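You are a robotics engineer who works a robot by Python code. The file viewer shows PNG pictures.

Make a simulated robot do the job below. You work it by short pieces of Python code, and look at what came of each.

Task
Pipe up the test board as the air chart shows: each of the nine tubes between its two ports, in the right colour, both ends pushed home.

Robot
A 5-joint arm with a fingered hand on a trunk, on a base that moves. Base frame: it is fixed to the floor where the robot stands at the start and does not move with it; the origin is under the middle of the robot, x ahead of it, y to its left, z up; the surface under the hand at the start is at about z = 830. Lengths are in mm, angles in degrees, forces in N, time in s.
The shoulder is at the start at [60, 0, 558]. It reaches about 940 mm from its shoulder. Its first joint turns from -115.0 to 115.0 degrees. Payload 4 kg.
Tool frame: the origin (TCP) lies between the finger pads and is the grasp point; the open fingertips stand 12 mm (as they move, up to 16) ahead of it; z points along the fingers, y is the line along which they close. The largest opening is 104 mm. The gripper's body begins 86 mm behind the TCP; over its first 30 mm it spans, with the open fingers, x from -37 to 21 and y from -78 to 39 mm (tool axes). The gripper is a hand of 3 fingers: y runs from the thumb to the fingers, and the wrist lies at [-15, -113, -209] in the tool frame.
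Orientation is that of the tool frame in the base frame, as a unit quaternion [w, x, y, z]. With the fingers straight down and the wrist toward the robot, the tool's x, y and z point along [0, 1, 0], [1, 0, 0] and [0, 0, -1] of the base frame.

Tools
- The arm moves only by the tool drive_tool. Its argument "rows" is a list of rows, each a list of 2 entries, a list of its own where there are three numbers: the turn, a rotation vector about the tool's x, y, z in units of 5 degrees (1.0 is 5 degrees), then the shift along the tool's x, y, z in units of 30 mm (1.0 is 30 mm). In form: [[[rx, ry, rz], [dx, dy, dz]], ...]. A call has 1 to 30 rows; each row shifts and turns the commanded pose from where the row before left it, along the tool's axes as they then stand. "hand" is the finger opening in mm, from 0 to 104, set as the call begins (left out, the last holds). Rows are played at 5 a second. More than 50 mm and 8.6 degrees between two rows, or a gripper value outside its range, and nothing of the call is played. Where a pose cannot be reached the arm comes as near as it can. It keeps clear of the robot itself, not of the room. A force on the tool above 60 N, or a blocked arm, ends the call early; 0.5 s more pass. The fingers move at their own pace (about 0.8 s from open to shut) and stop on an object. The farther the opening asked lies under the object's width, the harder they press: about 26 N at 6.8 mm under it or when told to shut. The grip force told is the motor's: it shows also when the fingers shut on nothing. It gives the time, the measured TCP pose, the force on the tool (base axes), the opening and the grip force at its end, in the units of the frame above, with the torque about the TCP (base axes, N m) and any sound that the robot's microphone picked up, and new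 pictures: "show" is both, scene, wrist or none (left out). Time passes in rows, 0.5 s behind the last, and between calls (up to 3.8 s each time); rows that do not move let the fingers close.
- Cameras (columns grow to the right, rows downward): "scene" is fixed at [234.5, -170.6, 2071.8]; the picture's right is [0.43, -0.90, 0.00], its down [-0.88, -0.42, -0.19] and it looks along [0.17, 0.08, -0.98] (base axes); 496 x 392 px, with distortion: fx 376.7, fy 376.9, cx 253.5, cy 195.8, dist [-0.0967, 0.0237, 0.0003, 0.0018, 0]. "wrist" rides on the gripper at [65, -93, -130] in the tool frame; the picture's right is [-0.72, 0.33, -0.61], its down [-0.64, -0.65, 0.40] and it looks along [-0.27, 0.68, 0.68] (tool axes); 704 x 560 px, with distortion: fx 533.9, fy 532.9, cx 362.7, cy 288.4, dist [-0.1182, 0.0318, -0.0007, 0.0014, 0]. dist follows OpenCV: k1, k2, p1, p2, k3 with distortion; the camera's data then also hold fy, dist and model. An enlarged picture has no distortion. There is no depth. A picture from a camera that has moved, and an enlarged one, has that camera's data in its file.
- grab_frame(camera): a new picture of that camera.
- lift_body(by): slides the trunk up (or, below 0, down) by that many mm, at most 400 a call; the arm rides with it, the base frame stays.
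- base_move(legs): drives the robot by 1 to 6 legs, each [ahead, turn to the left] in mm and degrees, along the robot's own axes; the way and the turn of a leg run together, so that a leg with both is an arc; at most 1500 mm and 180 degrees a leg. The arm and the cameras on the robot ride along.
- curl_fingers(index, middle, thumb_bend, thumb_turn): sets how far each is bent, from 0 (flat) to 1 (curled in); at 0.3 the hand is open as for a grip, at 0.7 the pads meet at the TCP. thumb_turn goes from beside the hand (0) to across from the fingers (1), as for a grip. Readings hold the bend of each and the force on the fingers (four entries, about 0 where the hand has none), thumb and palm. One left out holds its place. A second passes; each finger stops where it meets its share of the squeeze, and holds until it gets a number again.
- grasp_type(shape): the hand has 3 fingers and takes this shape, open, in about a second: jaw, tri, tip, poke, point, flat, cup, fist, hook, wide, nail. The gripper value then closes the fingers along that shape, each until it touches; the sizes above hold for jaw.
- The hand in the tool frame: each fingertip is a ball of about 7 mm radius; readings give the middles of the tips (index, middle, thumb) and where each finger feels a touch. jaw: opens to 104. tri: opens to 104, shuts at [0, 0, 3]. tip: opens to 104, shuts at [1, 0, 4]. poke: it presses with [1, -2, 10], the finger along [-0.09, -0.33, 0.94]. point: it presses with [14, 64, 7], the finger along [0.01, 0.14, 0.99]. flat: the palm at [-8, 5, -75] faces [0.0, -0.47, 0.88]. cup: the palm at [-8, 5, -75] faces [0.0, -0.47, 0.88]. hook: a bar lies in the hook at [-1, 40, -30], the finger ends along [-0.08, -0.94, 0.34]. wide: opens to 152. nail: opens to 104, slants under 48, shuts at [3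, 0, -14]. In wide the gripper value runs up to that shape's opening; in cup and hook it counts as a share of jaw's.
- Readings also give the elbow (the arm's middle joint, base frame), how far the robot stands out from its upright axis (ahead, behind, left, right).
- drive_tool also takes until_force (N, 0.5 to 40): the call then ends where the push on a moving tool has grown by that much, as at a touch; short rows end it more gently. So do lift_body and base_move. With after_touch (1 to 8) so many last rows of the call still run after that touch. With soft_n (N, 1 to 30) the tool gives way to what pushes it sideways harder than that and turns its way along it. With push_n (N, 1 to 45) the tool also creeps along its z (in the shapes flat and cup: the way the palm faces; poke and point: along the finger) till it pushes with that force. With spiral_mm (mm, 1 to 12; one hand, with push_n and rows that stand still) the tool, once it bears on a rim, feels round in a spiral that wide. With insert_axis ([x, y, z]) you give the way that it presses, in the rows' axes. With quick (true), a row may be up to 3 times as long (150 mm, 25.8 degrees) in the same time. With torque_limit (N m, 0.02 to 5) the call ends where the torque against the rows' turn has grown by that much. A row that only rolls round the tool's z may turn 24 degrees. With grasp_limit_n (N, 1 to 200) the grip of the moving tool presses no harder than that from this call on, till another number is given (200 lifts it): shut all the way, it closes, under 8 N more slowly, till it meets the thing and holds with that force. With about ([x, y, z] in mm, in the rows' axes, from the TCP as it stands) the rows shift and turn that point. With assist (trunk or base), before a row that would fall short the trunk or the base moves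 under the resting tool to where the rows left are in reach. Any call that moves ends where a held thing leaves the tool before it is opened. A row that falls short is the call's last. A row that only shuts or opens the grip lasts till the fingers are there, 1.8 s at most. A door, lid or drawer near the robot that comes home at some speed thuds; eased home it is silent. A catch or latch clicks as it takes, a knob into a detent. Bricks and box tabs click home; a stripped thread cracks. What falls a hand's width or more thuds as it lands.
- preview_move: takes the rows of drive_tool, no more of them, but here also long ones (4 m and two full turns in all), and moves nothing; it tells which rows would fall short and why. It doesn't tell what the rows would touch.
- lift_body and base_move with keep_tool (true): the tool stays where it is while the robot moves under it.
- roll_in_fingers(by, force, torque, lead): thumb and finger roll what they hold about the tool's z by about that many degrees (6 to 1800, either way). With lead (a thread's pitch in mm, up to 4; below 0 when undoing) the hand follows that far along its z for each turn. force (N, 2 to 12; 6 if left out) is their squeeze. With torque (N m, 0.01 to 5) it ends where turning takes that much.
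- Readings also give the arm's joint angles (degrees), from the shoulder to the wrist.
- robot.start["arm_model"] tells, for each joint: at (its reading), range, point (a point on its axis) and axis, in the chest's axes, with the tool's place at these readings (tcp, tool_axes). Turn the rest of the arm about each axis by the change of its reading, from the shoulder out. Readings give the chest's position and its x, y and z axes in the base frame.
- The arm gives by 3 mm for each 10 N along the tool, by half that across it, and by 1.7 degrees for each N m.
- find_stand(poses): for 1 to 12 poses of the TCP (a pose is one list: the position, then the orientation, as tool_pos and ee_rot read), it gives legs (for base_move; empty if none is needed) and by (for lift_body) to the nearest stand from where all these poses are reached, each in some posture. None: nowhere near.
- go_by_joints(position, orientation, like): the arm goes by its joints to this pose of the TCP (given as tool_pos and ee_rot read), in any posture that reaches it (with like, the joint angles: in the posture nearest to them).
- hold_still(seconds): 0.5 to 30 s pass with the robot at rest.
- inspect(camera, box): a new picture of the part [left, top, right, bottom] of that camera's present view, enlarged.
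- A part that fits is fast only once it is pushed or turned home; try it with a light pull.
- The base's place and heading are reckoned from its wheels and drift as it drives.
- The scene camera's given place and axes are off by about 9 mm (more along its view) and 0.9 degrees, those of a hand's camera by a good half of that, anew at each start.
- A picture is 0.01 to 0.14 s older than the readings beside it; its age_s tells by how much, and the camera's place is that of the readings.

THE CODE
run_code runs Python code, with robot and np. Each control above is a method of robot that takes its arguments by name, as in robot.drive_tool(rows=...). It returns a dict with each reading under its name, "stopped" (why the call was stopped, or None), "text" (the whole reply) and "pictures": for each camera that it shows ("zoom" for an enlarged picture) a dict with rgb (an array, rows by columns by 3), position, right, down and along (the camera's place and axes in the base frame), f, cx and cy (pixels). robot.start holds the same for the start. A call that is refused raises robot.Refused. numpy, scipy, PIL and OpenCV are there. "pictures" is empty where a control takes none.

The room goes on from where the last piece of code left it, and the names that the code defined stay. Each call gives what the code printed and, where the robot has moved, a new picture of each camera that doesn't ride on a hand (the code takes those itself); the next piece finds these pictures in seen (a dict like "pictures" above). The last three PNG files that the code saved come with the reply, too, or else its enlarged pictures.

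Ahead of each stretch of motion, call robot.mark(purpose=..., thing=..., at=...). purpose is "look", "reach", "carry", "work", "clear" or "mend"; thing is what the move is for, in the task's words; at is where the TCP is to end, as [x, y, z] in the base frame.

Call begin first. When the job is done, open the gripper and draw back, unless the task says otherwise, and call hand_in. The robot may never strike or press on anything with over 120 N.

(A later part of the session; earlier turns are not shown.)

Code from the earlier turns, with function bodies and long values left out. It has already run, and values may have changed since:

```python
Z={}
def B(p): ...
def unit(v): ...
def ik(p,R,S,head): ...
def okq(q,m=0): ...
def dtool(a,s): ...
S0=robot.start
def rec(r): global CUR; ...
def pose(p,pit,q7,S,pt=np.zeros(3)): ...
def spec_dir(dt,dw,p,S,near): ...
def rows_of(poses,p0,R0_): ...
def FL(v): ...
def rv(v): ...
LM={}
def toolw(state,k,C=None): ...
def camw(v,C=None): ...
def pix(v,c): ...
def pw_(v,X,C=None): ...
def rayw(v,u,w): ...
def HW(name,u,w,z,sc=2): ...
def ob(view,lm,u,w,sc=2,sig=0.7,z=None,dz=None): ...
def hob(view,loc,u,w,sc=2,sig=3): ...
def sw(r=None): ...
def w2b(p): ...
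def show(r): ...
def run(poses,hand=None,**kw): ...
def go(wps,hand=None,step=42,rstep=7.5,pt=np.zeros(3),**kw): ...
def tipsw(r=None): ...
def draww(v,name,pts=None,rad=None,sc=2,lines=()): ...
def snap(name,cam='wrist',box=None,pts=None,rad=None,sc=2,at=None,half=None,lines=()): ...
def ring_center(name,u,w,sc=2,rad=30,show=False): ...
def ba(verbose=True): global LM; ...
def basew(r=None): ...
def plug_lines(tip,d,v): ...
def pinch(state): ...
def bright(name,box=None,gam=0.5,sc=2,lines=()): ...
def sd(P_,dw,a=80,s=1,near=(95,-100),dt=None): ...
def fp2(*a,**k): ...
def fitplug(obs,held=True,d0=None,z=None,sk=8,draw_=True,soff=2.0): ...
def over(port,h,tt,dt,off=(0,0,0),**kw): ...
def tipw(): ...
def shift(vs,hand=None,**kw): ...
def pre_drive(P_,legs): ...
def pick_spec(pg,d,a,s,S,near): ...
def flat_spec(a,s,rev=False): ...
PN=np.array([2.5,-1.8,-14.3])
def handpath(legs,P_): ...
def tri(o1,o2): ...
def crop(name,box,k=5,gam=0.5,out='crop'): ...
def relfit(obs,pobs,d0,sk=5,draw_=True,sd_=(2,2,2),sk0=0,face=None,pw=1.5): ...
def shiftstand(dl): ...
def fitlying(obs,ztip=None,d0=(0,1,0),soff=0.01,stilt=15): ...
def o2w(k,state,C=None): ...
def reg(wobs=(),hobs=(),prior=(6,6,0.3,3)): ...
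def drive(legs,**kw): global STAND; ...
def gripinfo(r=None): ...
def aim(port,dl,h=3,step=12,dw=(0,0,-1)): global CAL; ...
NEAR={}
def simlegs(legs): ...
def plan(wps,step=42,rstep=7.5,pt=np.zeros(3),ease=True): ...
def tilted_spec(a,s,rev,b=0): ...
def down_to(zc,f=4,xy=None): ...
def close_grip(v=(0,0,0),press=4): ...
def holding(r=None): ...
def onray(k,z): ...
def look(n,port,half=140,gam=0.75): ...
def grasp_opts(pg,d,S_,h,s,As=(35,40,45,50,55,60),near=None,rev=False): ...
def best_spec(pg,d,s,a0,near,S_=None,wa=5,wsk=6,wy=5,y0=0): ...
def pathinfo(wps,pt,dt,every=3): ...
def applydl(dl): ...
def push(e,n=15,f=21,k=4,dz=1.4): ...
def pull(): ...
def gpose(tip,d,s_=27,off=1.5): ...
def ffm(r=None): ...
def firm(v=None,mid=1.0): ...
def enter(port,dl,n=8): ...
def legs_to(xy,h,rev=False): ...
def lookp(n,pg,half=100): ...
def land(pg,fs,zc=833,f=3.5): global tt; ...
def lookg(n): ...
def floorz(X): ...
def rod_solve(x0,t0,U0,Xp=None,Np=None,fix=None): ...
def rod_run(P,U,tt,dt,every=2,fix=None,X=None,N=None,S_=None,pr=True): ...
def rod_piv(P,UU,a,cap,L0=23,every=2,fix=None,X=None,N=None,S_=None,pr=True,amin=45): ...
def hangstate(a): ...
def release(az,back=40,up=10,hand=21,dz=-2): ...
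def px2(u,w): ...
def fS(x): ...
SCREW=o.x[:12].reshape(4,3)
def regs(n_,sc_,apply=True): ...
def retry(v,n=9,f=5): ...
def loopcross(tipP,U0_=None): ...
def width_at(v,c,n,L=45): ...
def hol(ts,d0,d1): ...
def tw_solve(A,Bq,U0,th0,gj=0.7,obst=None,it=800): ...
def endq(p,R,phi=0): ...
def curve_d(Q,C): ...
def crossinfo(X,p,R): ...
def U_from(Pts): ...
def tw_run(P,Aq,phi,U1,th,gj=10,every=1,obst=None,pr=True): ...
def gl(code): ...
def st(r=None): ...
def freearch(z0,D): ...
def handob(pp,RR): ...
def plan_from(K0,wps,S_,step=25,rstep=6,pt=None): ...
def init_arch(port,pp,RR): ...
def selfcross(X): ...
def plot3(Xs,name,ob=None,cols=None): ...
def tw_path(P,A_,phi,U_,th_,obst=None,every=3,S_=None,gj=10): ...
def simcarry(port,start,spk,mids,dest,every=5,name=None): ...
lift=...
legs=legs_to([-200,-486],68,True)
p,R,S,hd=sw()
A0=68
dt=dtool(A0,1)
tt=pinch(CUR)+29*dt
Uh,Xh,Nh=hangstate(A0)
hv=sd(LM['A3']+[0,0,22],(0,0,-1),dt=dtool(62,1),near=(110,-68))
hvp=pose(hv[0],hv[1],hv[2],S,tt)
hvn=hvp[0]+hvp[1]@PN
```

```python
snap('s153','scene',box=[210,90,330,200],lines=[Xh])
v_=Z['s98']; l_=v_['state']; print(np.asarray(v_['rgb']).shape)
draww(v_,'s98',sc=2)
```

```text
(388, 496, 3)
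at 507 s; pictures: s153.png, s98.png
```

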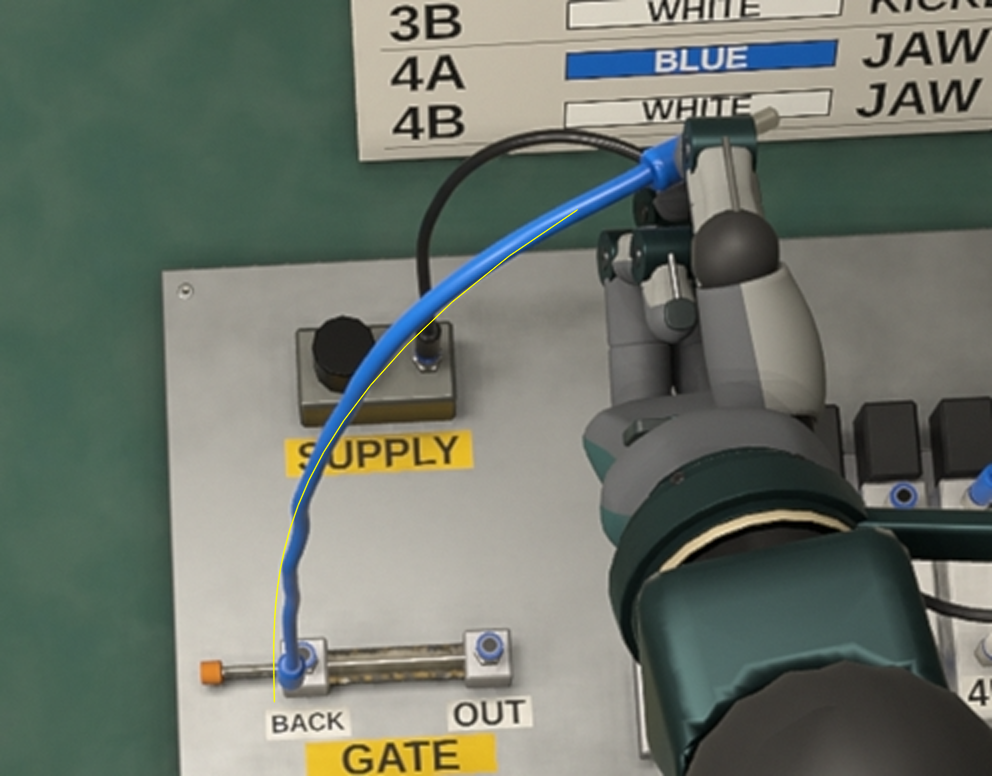

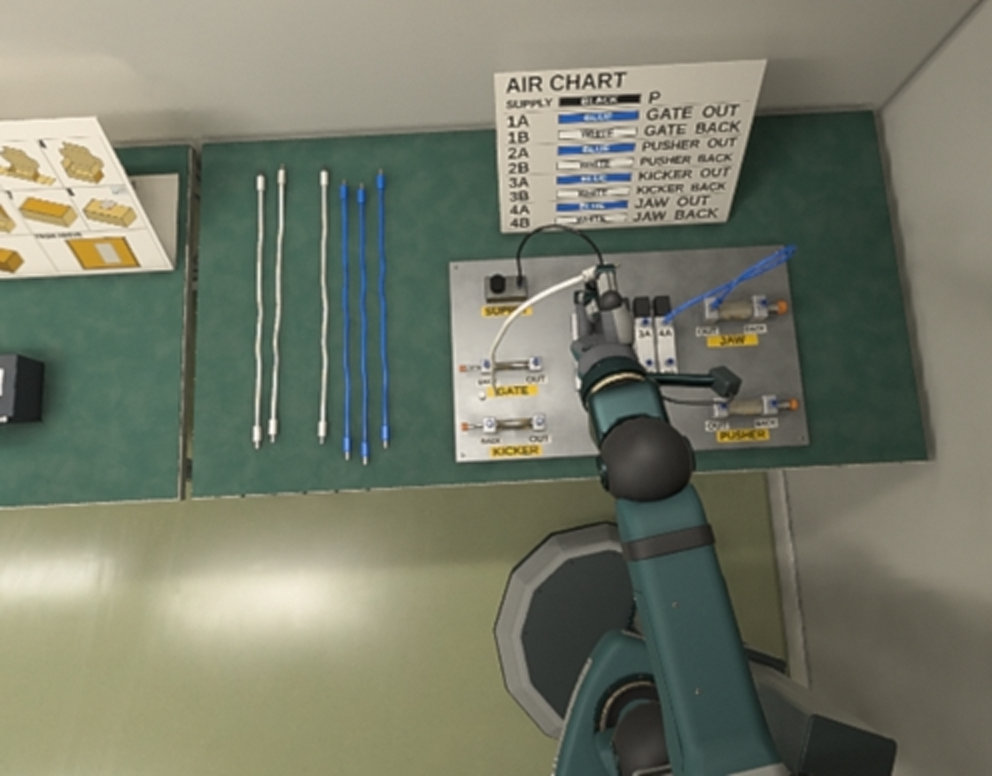

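```python
hv=sd(LM['A3']+[0,0,24],(0,0,-1),dt=dtool(65,1),near=(110,-68)); hvp=pose(hv[0],hv[1],hv[2],S,tt); hvn=hvp[0]+hvp[1]@PN; print(hv,hvn)
P1=plan([([545,-245,1345],116,-167)],pt=PN,step=28); print(len(P1))
K0=([545,-245,1345],116,-167)
lay=[([540,-255,1250],109,-158),([490,-325,1165],103,-140),([400,-445,1050],104,-105),([400,-505,980],107,-80),(hvn,hv[1],hv[2])]
P2=plan_from(K0,lay,S,step=34,rstep=6.5,pt=PN)[1:]
P=P1+P2; U3,X3,N3,a3=rod_piv(P,Uh,A0,9,L0=29,every=2); print(len(P),all(okq(ik(*x,S,hd)[0]) for x in P))
r=run(P); gripinfo()
look(154,'A3')
```

```text
(array([ 442.1, -521.9,  923. ]), np.float64(109.72558065126351), np.float64(-74.32405175622544)) [ 440.8 -521.8  953.1]
8
 1 [ 445. -341. 1378.] [ 122. -169.] a 68 M 14.6 My -1.9 end [ 378. -212.  955.] az 117 el -88 top 1377
 3 [ 483. -306. 1366.] [ 120. -168.] a 68 M 14.6 My -2.5 end [ 411. -179.  943.] az 120 el -88 top 1365
 5 [ 521. -270. 1354.] [ 118. -167.] a 68 M 14.5 My -3.1 end [ 444. -146.  931.] az 122 el -88 top 1353
 7 [ 547. -245. 1345.] [ 116. -167.] a 68 M 14.5 My -3.5 end [ 468. -123.  923.] az 123 el -88 top 1345
 9 [ 545. -251. 1277.] [ 111. -161.] a 68 M 14.9 My -5.2 end [ 467. -123.  860.] az 122 el -88 top 1279
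11 [ 534. -269. 1223.] [ 107. -153.] a 68 M 13.1 My -5.8 end [431. -88. 833.] az 120 el -80 top 1229
13 [ 502. -313. 1178.] [ 103. -143.] a 68 M 10.2 My -5.4 end [431. -87. 833.] az 53 el -79 top 1191
15 [ 468. -355. 1136.] [ 103. -132.] a 68 M 9.9 My -5.8 end [431. -86. 832.] az 45 el -68 top 1158
17 [ 427. -399. 1095.] [ 103. -120.] a 68 M 10.9 My -6.3 end [431. -86. 833.] az 55 el -57 top 1129
19 [ 403. -439. 1057.] [ 104. -107.] a 68 M 13.0 My -6.9 end [431. -86. 833.] az 72 el -47 top 1100
21 [ 402. -473. 1020.] [105. -94.] a 68 M 15.5 My -8.7 end [429. -95. 833.] az 82 el -39 top 1071
23 [ 401. -501.  986.] [107. -82.] a 45 M 14.7 My -11.2 end [427. -99. 833.] az 73 el -27 top 1031
25 [ 442. -523.  951.] [110. -74.] a 45 M 14.3 My -12.0 end [ 423. -109.  833.] az 83 el -23 top 1007
26 True
t 512.3 stop None | p [ 451.9 -530.5  948.4] spec [110.  -74.3] F [ 0.5  0.5 -0.8] M [-13.  18. -30.] gap 4.7 grip 22.1 ff [22.0, 0.0, 0.1, 0.0, 22.1, 0.0]
   > touch: [[2.2, 3.4, -11.5], -, [2.5, -6.2, -11.4]]
   > joints allow a turn about the tool's z of: [0.0, 0.0]
512.3 gap 4.7 grip 22.1 ff 22.0 22.1 balls 18.4 touch-centre [-1.1  0.3  3.1]
at 513 s; pictures: scene, w154b.png, s154.png
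```

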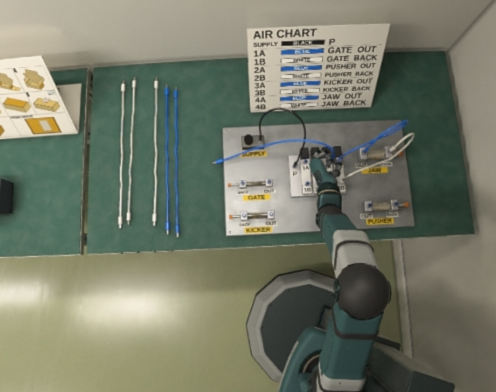

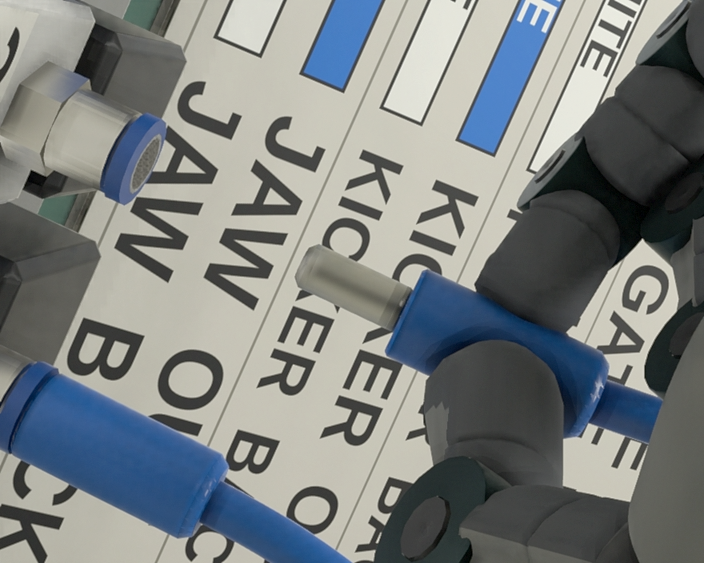

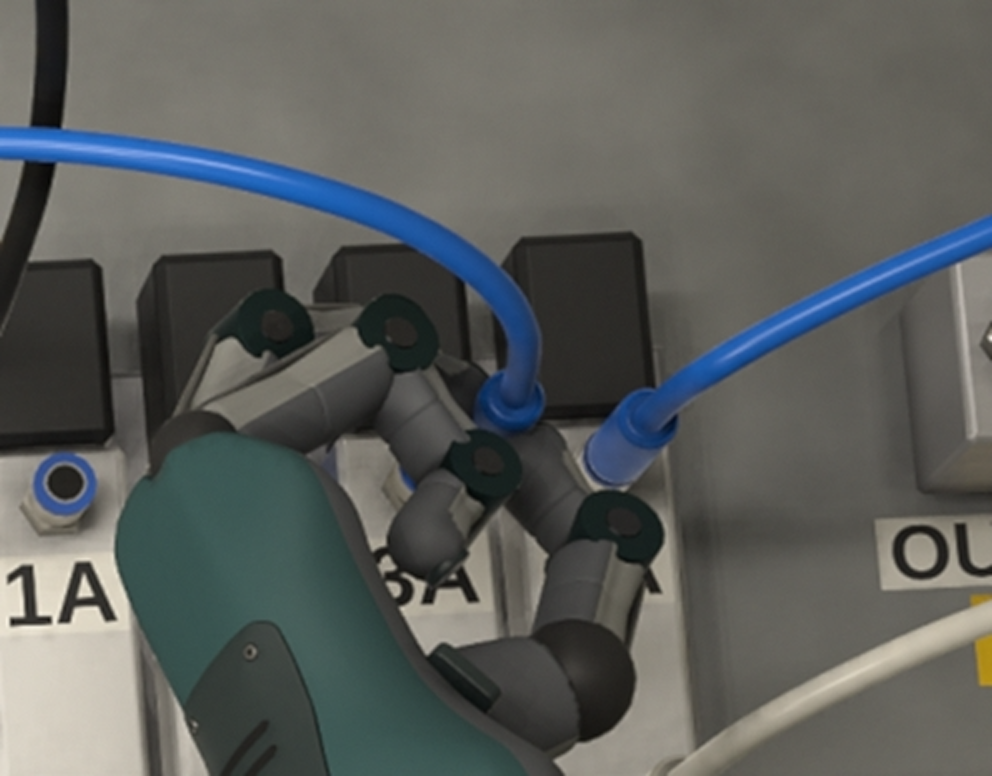

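```python
p,R,S,hd=sw(); scr=np.array([p+R@SCREW[i] for i in range(4)])
snap('s155','scene',at=(scr.mean(0)+p)/2,half=30,pts=scr)
LM['A4r']=LM['A4']+[0,0,26]
snap('w155',sc=1,pts=[LM[k] for k in ('A1','A2','A3','A4','A4r')])
```

```text
at 513 s; pictures: s155.png, w155.png
```

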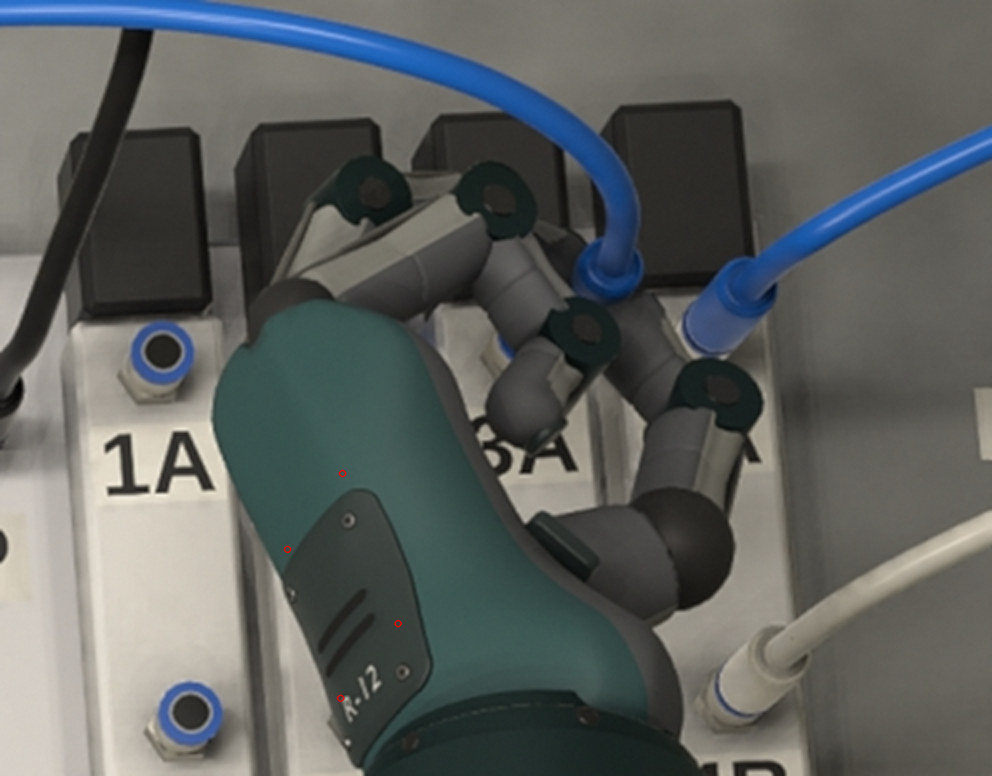

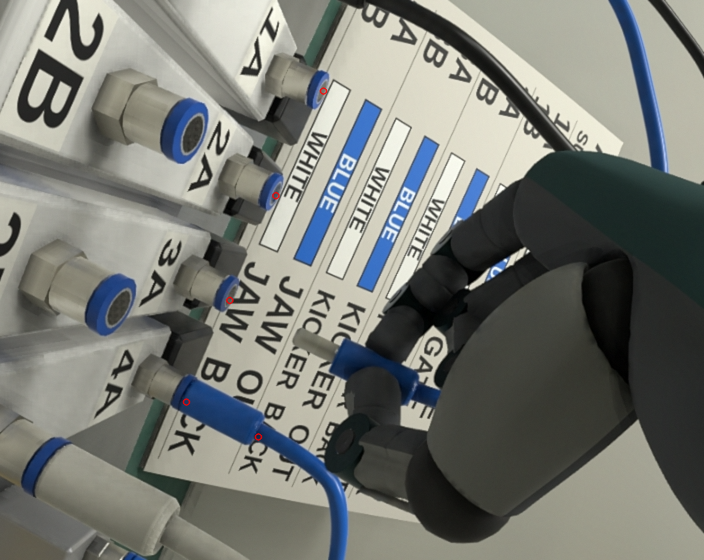

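```python
regs('s155',{0:(349,520),1:(292,593),2:(403,672),3:(348,742)},apply=False)
wob=[('w154','A3',147,163,1),('w155','A1',322,89,1),('w155','A2',274,192,1),('w155','A3',231,294,1),('w155','B2',193,133,1),('w155','B3',119,306,1)]
reg(wob,prior=(15,15,0.7,3))
regs('s155',{0:(349,520),1:(292,593),2:(403,672),3:(348,742)},apply=False)
obs=[('w154',0,305,266,1),('w154',14,408,315,1),('w154',40,590,398,1),('w154',None,500,358,1),('s155',40,611,266,2),('s154',40,512,399,2)]
tt,dt,dl=relfit(obs,[('w154','A3',147,163,1)],dtool(66,1),sd_=(1,1,1))
```

```text
screws: hand shift [-8.4 -0.3] res [-28.2  37.4  27.9 -36.7 -28.6  36.2  27.7 -35.7]
reg: hand moved by [-4.8 -1.3  1.5] stand [-8.2  4.3 -0.1  1.3] res [-0.8 -0.3  0.1  0.5  1.   0.   0.1  0.  -0.1 -0.3 -0.   0.1]
screws: hand shift [-4.3  0.8] res [-28.1  37.2  28.2 -36.8 -28.8  36.3  27.6 -35.6]
fit cost 6.4 tip-port [-5.8 -2.5 25.5] sd [3.1 0.6 0.4] d [   0.   -1. -100.] tilt 0.4 hand shift [-0.4  0.3 -0.5] scale 0.987
  in tool: tip [27.8 -2.4 -0.5] a 64.4 skew -0.0 pinch from tip 27.7 axis-pinch [ 0.5 -0.9 -1. ] face -2.1
at 513 s; pictures: w154f.png, s155f.png, s154f.png
```

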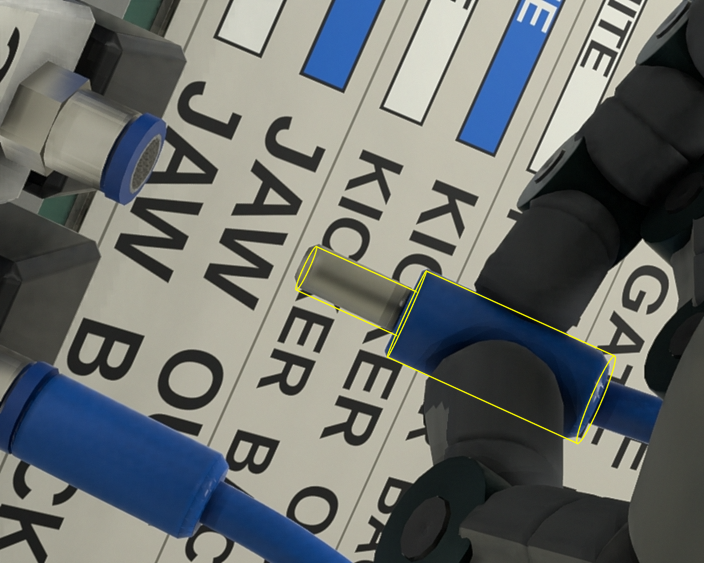

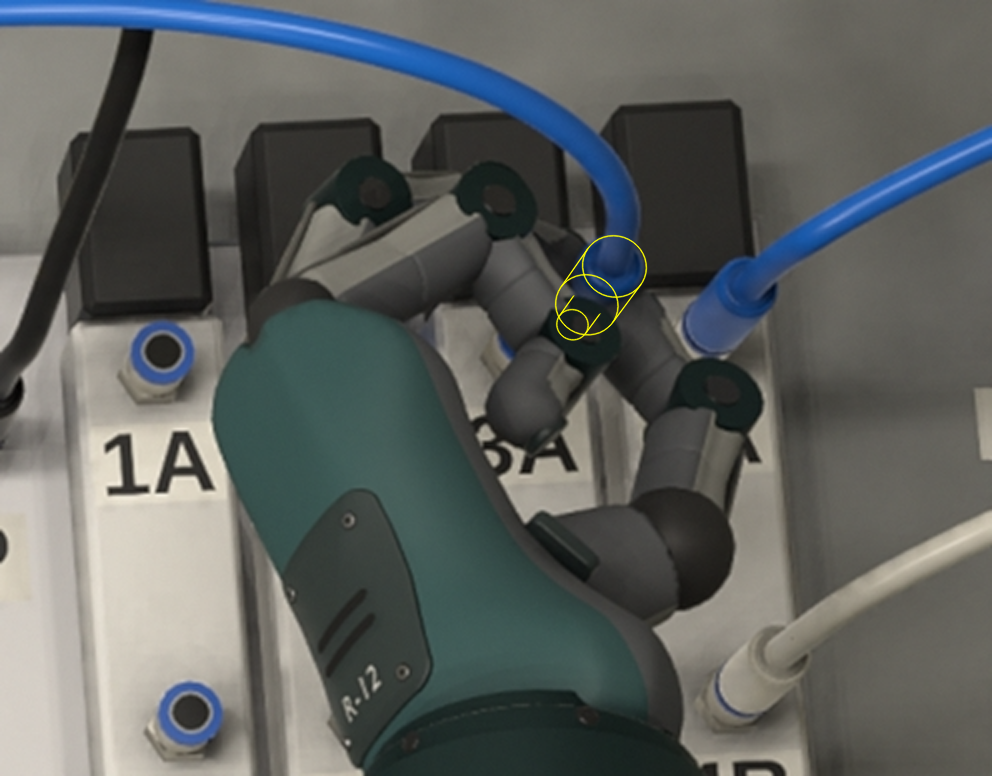

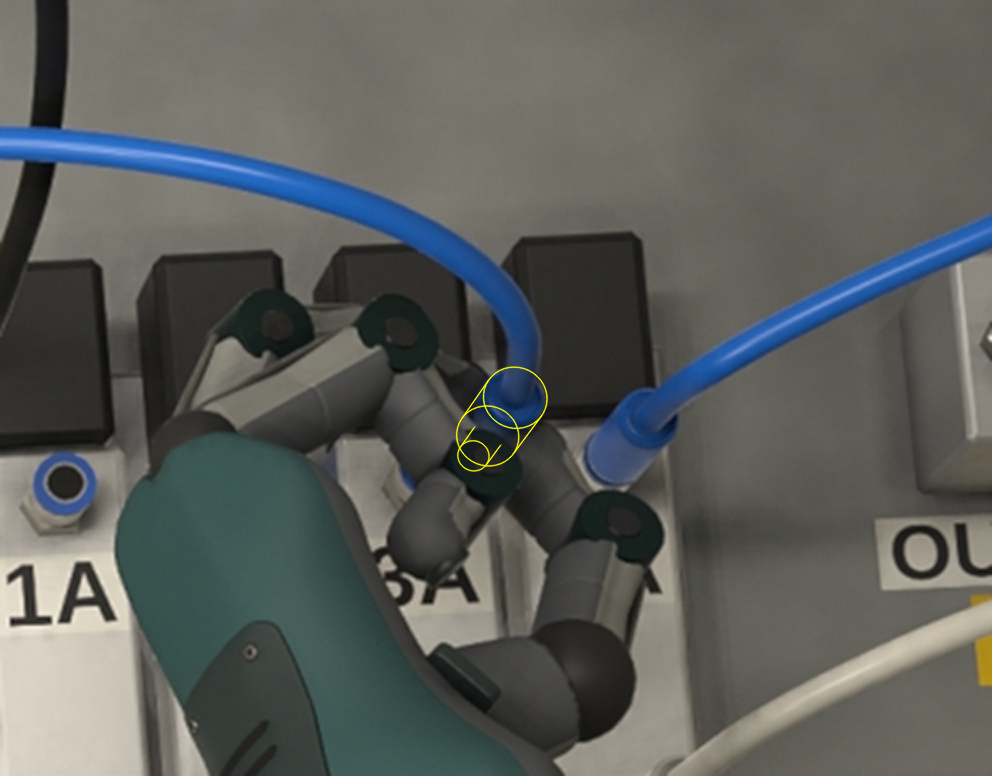

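```python
r=aim('A3',dl,3); gripinfo(); print(tipw()-LM['A3'])
p,R,S,hd=sw(); snap('w156',at=LM['A3']+[0,0,14],half=90,sc=None); bright('w156',sc=1,gam=0.75,lines=plug_lines(tipw(),R@dt,Z['w156'])+plug_lines(LM['A3'],np.array([0,0,-1.]),Z['w156'])[:1]); snap('s156','scene',at=p,half=25,lines=plug_lines(tipw(),R@dt,Z['s155']))
```

```text
t 513.9 stop None | p [ 453.1 -529.9  928.5] spec [109.9 -73.9] F [-0.3 -0.2  0.2] M [14.  4. 20.] gap 4.7 grip 21.8 ff [22.1, 0.0, 0.1, 0.0, 22.2, 0.0]
   > touch: [[1.7, 4.5, -11.1], -, [3.0, -5.4, -11.0]]
   > joints allow a turn about the tool's z of: [0.0, 0.0]
513.9 gap 4.7 grip 21.8 ff 22.1 22.2 balls 18.4 touch-centre [-1.1  1.2  3.4]
[ 0.7 -0.7  4.6]
at 514 s; pictures: scene, w156b.png, s156.png
```

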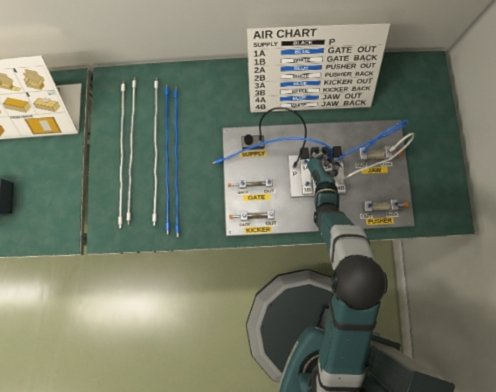

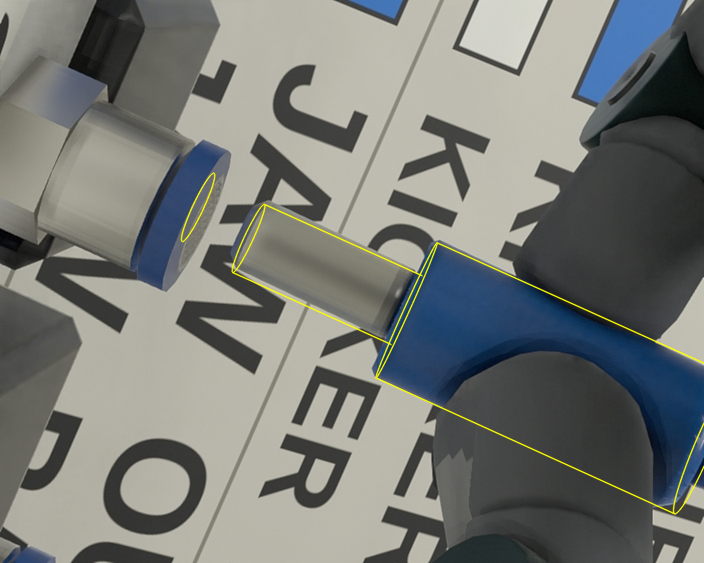

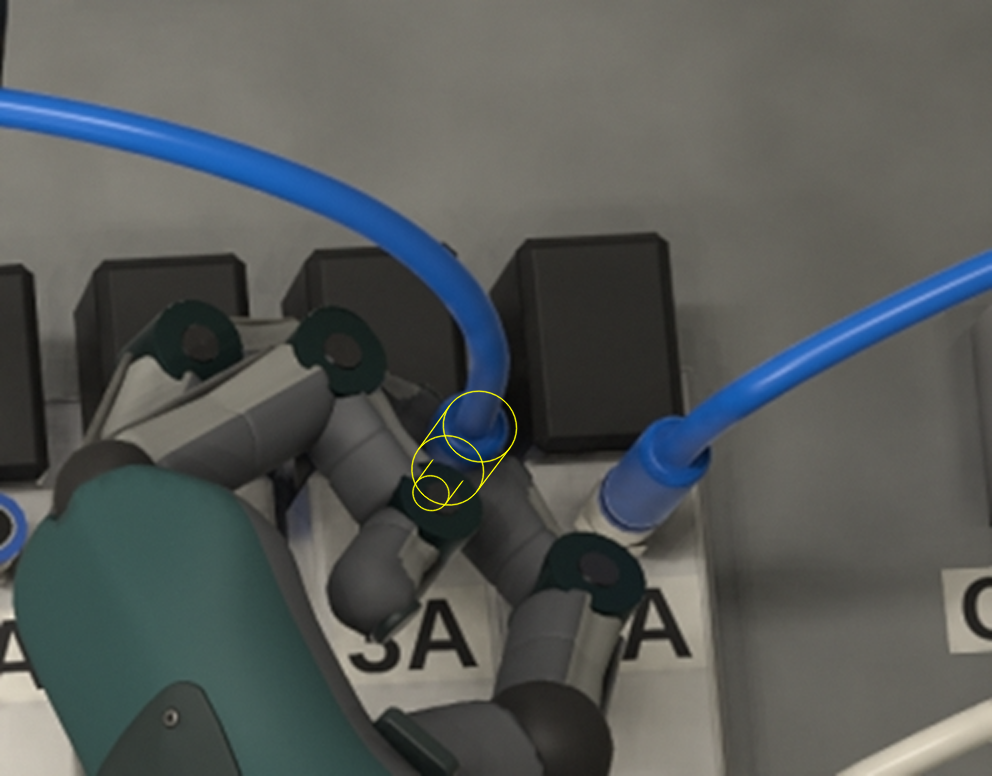

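```python
def zoomport(n,port,half=60):
    snap('w%s'%n,at=LM[port]+[0,0,7],half=half,sc=None); bright('w%s'%n,sc=1,gam=0.7)
r=enter('A3',[0,1.0,0],n=9); zoomport(157,'A3')
```

```text
[-0.7 -0.3 -4.6]
t 516.8 stop stopped in row 10: the force on the tool changed by as much as was asked; the commanded pose now lies on the row's line, as far along as the tool got | p [ 451.8 -529.   920.4] spec [110. -74.] F [-0.1 -0.3 -3.1] M [-64. -34. -50.] gap 4.7 grip 22.5 ff [22.1, 0.1, 0.0, 0.1, 22.4, 0.0]
   > touch: [[3.0, 4.1, -10.8], -, [3.2, -6.2, -10.6]]
   > joints allow a turn about the tool's z of: [0.0, 0.0]
   > stopped in row 10: the force on the tool changed by as much as was asked; the commanded pose now lies on the row's line, as far along as the tool got
516.8 gap 4.7 grip 22.5 ff 22.1 22.4 balls 18.4 touch-centre [-0.4  0.6  3.8]
tip [-0.6  0.1 -3.4] pinch [ 1.2 -0.  23.2]
at 517 s; pictures: scene, w157b.png
```

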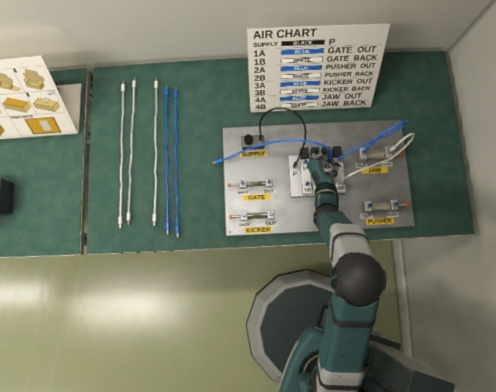

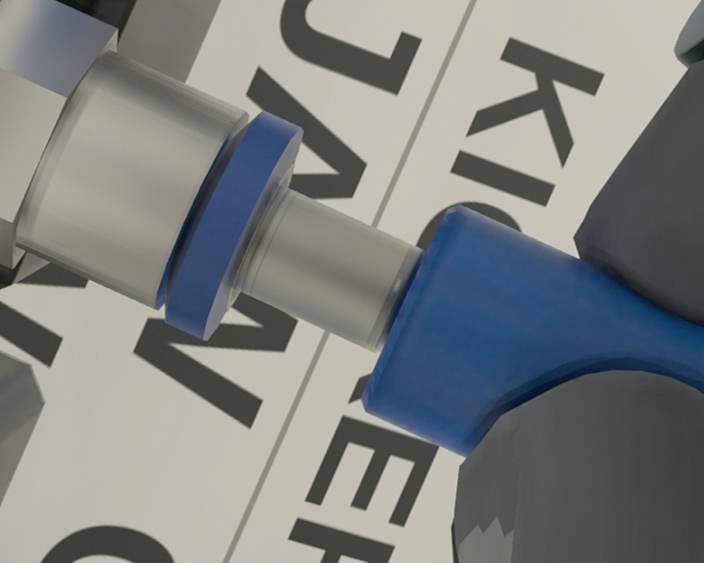

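```python
r=push([0,0],n=13); zoomport(158,'A3')
```

```text
t 519.7 stop None | p [ 451.5 -529.   907.5] spec [109.6 -73.8] F [-0.7 -2.5 15. ] M [138. 107.  20.] gap 4.5 grip 23.0 ff [22.0, 0.0, 0.1, 0.0, 24.4, 0.1]
   > touch: [[2.2, 4.1, -11.2], -, [2.6, -7.9, -11.0]]
   > joints allow a turn about the tool's z of: [0.0, -10.0]
   > heard: snap
519.7 gap 4.5 grip 23.0 ff 22.0 24.4 balls 19.4 touch-centre [0.  0.1 4.1]
at 520 s; pictures: scene, w158b.png
```

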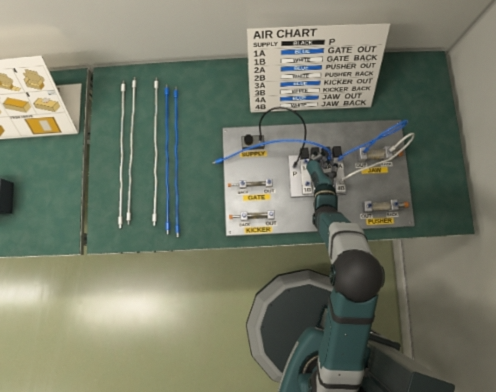

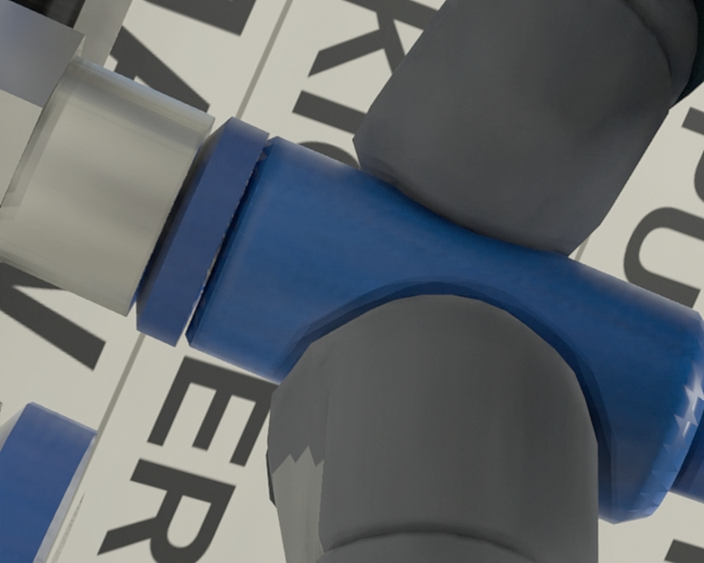

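```python
def pull(F0=None):
    h=(CUR['wrist_force'][2] if F0 is None else F0); h=float(np.clip(4+0.5*h,8,15))
    return shift([[0,0,h*0.35],[0,0,h*0.7],[0,0,h],[0,0,h],[0,0,h]])
r=pull(); zoomport(159,'A3')
snap('s159','scene',at=[275,-20,838],half=28,pts=np.vstack([np.array(NEAR[k]) for k in ('b2','b1','w4')]))
```

```text
t 520.7 stop None | p [ 453.6 -528.6  911.7] spec [110.1 -74. ] F [ 1.5 -0.5 -9.5] M [-84. -91.  30.] gap 4.5 grip 21.6 ff [22.0, 0.0, 0.0, 0.1, 22.2, 0.0]
   > mean force: [0.49, -0.55, -8.12]
   > touch: [[5.4, 3.9, -10.5], -, [4.1, -6.9, -10.8]]
   > joints allow a turn about the tool's z of: [0.0, -10.0]
at 521 s; pictures: scene, w159b.png, s159.png
```

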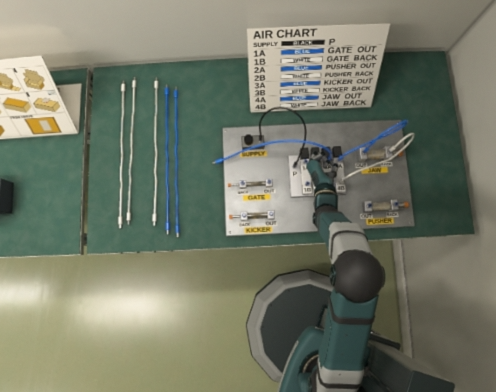

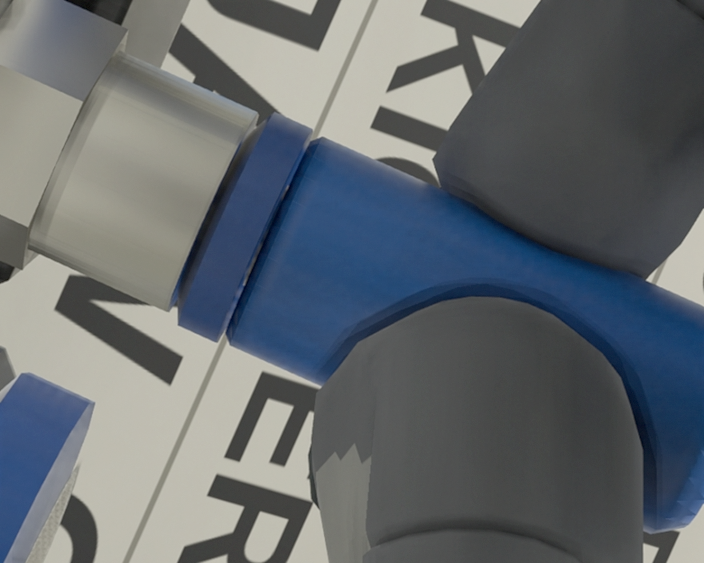

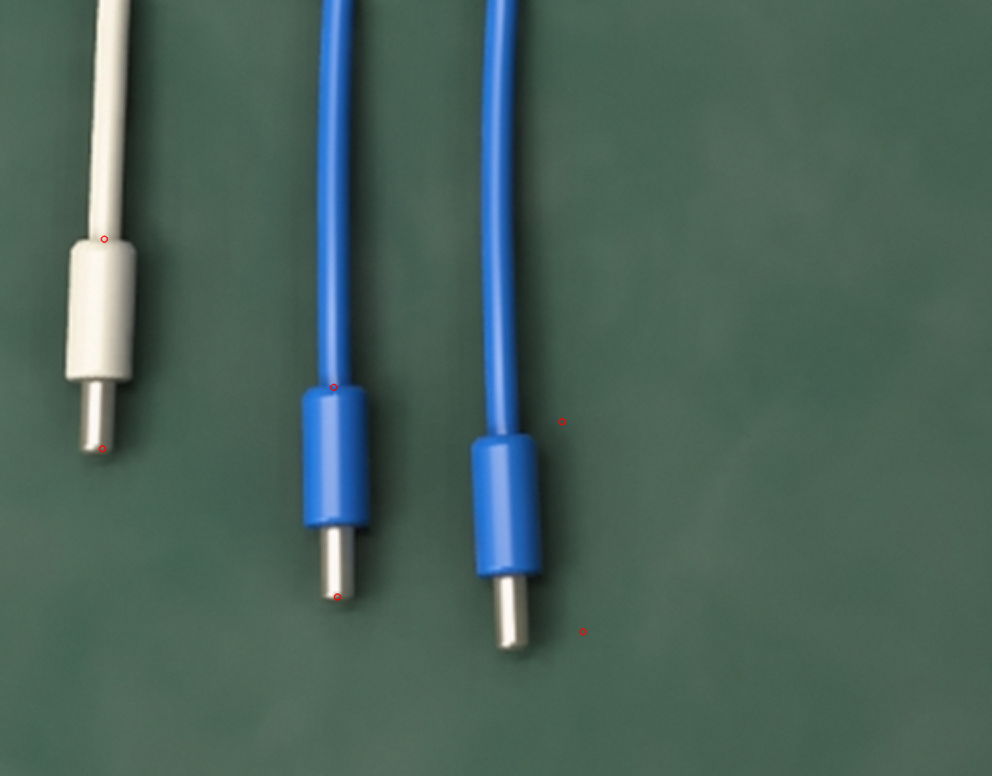

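```python
def tri_tool(obs):
    A_=np.zeros((3,3)); b_=np.zeros(3)
    for vn,u,w,sc in obs:
        v=Z[vn]; o,dd=rayw(v,(u+0.5)/sc-0.5,(w+0.5)/sc-0.5); p_,R_=toolw(v['state'],v['stand']); o=R_.T@(o-p_); dd=R_.T@dd; M_=np.eye(3)-np.outer(dd,dd); A_+=M_; b_+=M_@o
    return np.linalg.solve(A_,b_)
print('thumb joint face',tri_tool([('w144',333,470,1),('s145',637,302,2)]))
print('index DIP face',tri_tool([('w144',408,279,1),('s145',237,395,2)]))
print('index PIP face',tri_tool([('w144',464,214,1),('s145',120,332,2)]))
print('middle DIP face',tri_tool([('w144',441,353,1),('s145',381,268,2)]))
print(Z['w144']['state']['fingertips'],Z['s148']['state']['fingertips'])
NEAR['b2']=(HW('s159',512,650,837,2),HW('s159',504,434,837,2)); NEAR['w4']=(HW('s159',96,453,837,2),HW('s159',103,240,837,2)); print(NEAR['b2'],NEAR['w4'])
```

```text
thumb joint face [  8.5 -41.4 -20.7]
index DIP face [  8.9  33.6 -18.5]
index PIP face [ 12.5  48.2 -42.2]
middle DIP face [ -4.2   4.2 -30.7]
[[2.1, 18.4, -14.3], [-8.5, -3.7, -46.7], [3.7, -19.1, -15.0]] [[3.1, 15.0, -14.4], [-9.7, -3.6, -47.2], [2.6, -15.5, -14.6]]
(array([224.8, -22.1, 837. ]), array([265.3, -21.2, 837. ])) (array([265.7,  55.3, 837. ]), array([306. ,  53.8, 837. ]))
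at 521 s; pictures: none, as the robot has not moved
```

```python
def letgo(thing,to,az=175,hand=21,dz=-2.5):
    p,R,S,hd=sw(); hb=-unit(np.r_[R[:2,2],0]); h=np.array([np.cos(np.radians(az)),np.sin(np.radians(az)),0]); z_=np.array([0,0,dz])
    robot.mark(purpose='clear',thing=thing,at=w2b(to))
    return shift([z_*0.7,z_,z_+hb*1,z_+hb*8+[0,0,3],z_+hb*16+h*4+[0,0,12],z_+hb*20+h*20+[0,0,32]],hand=hand)
r=letgo('blue plug at 3A',[250,-490,990])
wps=[([345,-490,985],128,-80),([250,-490,990],175,-95)]
pathinfo(wps,PN,dtool(50,1))
r=go(wps,pt=PN)
legs=legs_to([-122,250],37); print(legs,simlegs(legs)); print(handpath(legs,sw()[0]))
snap('s160','scene',box=[200,95,360,225])
```

```text
t 522.4 stop None | p [ 419.4 -512.   943. ] spec [109.8 -73.7] F [ 1.2 -0.2 -0.3] M [-27.  -8. -10.] gap 21.9 grip 0.0 ff [0.1, 0.0, 0.0, 0.0, 0.0, 0.0]
   > joints allow a turn about the tool's z of: [0.0, 0.0]
pt [ 349.2 -490.2  984.3] spec [126. -79.] plug az -111 el -75 y az 51 el -14 cam [ 193. -471. 1022.] wr [ 185. -456. 1135.] J [ 71.  22. 131. -26.]
pt [ 299.6 -490.   988.3] spec [146. -86.] plug az -141 el -60 y az 61 el -28 cam [ 164. -479. 1076.] wr [ 193. -457. 1184.] J [ 71.  16. 128.   2.]
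pt [ 261.6 -490.   989.8] spec [166. -92.] plug az -149 el -43 y az 78 el -36 cam [ 163. -488. 1119.] wr [ 225. -459. 1210.] J [ 71.  16. 121.  28.]
pt [ 250. -490.  990.] spec [175. -95.] plug az -150 el -35 y az 88 el -37 cam [ 174. -492. 1133.] wr [ 247. -460. 1213.] J [ 71.  19. 117.  39.]
11 rows
t 524.9 stop None | p [ 252.7 -495.5  978.2] spec [175.2 -94.7] F [-0.   0.1  0.4] M [28. 30. 20.] gap 21.9 grip 0.0 ff [0.1, 0.0, 0.0, 0.0, 0.0, 0.0]
   > joints allow a turn about the tool's z of: [20.0, 0.0]
[[397.1, 48.1], [397.1, -78.9]] (array([-121.9,  250.1]), np.float64(37.0), array([-74. , 286.1]), ('edge gap', 119, 'leg/wall gap', 42))
[[ 250.3 -118.4  978.2]
 [  94.4  224.9  978.2]
 [ 215.1  150.9  978.2]
 [ 261.2   17.1  978.2]]
at 525 s; pictures: scene, s160.png
```

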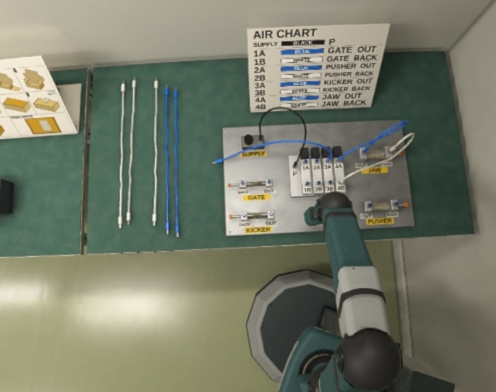

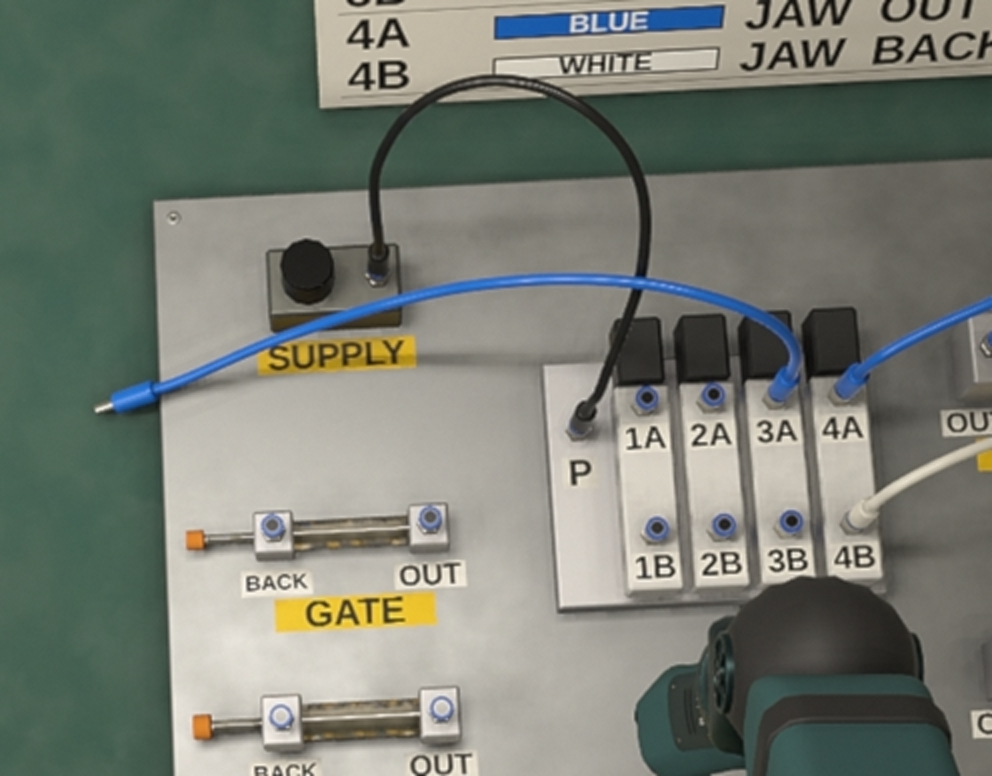

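```python
tip=NEAR['b2'][0].copy(); d=unit(NEAR['b2'][0]-NEAR['b2'][1]); pg=np.array([255,-42,838.5])
robot.mark(purpose='reach',thing='blue tube for 2A-PUSHER OUT, first plug',at=w2b(pg))
r=drive(legs)
p,R,S,hd=sw(); print(p+R@PN,S,hd)
snap('w161',sc=1,pts=np.vstack([np.array(NEAR[k]) for k in ('b2','b1','w4','w2','w1')]))
```

```text
plan (array([-121.9,  250.1]), np.float64(37.0), array([-74. , 286.1]), ('edge gap', 119, 'leg/wall gap', 42))
t 531.3 stop None | p [257.8  21.5 978.2] spec [175.1 -94.6] F [0.7 0.1 0.2] M [14.  4. 30.] gap 21.9 grip 0.1 ff [0.0, 0.0, 0.1, 0.0, 0.0, 0.1]
   > cut short: leg 2
(array([-130.3,  246.8]), np.float64(38.02355098282653))
[258.   29.6 990.4] [ -83.   283.7 1132.1] 38.02355098282653
at 531 s; pictures: scene, w161.png
```

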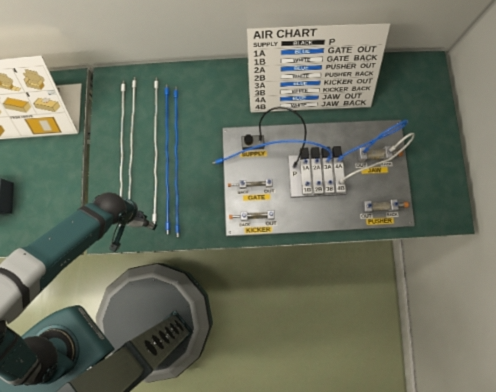

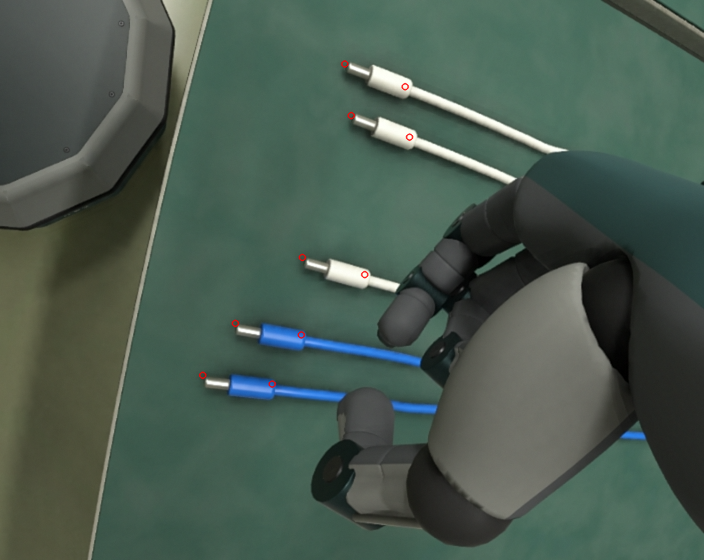

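```python
wob=[('w161',NEAR['b2'][0],205,382,1),('w161',NEAR['b2'][1],274,389,1),('w161',NEAR['b1'][0],237,330,1),('w161',NEAR['b1'][1],305,341,1),('w161',NEAR['w4'][0],306,263,1),('w161',NEAR['w4'][1],368,279,1),('w161',NEAR['w2'][0],353,119,1),('w161',NEAR['w1'][0],347,67,1)]
reg(wob,prior=(30,30,1.0,2))
p,R,S,hd=sw(); print(S,np.linalg.norm((pg-S)[:2]))
d2=np.array([np.cos(np.radians(190)),np.sin(np.radians(190)),0]); fs=best_spec(pg,d2,1,49,(233,-122),wy=1,y0=1.5,wa=2)
g0=np.array([233.,-27,868]); print(ik(*pose(g0,*fs,S,PN),S,hd))
r=go([([250,-5,935],205,-110),(g0,*fs)],pt=PN,hand=19)
lookp(162,tip); snap('w162a',sc=1); print(tipsw()[[0,2]])
```

```text
reg: hand moved by [-2.   2.8 -2.1] stand [-8.   9.8 -0.4 -1.2] res [ 0.2 -0.4  0.5  0.3  0.5 -0.4 -0.5 -0.4 -0.6 -0.2 -0.3  0.2  0.2  0.4 -0.2  0.5]
[ -84.   287.9 1130.1] 472.96578630454076
spec [ 234.1 -125.9] a, skew, y tilt [49.  -0.5  1.5] q [  78.    80.8   44.8  108.4 -125.9] cam [ 299.5 -129.8  967.1] wrist [ 413.2 -132.4  971.1]
(array([  78.4,   70.9,   60.2,  103. , -125.9]), np.float64(-7.954132495917578e-15))
t 533.7 stop None | p [225.3 -26.6 857.1] spec [ 234.1 -126. ] F [-0.3 -0.8 -0.3] M [14.  4. 20.] gap 18.4 grip 0.0 ff [0.1, 0.1, 0.1, 0.1, 0.0, 0.0]
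   > joints allow a turn about the tool's z of: [0.0, 0.0]
[[228.7  -9.  869.6]
 [236.3 -42.3 870. ]]
at 534 s; pictures: scene, w162b.png, s162.png, w162a.png
```

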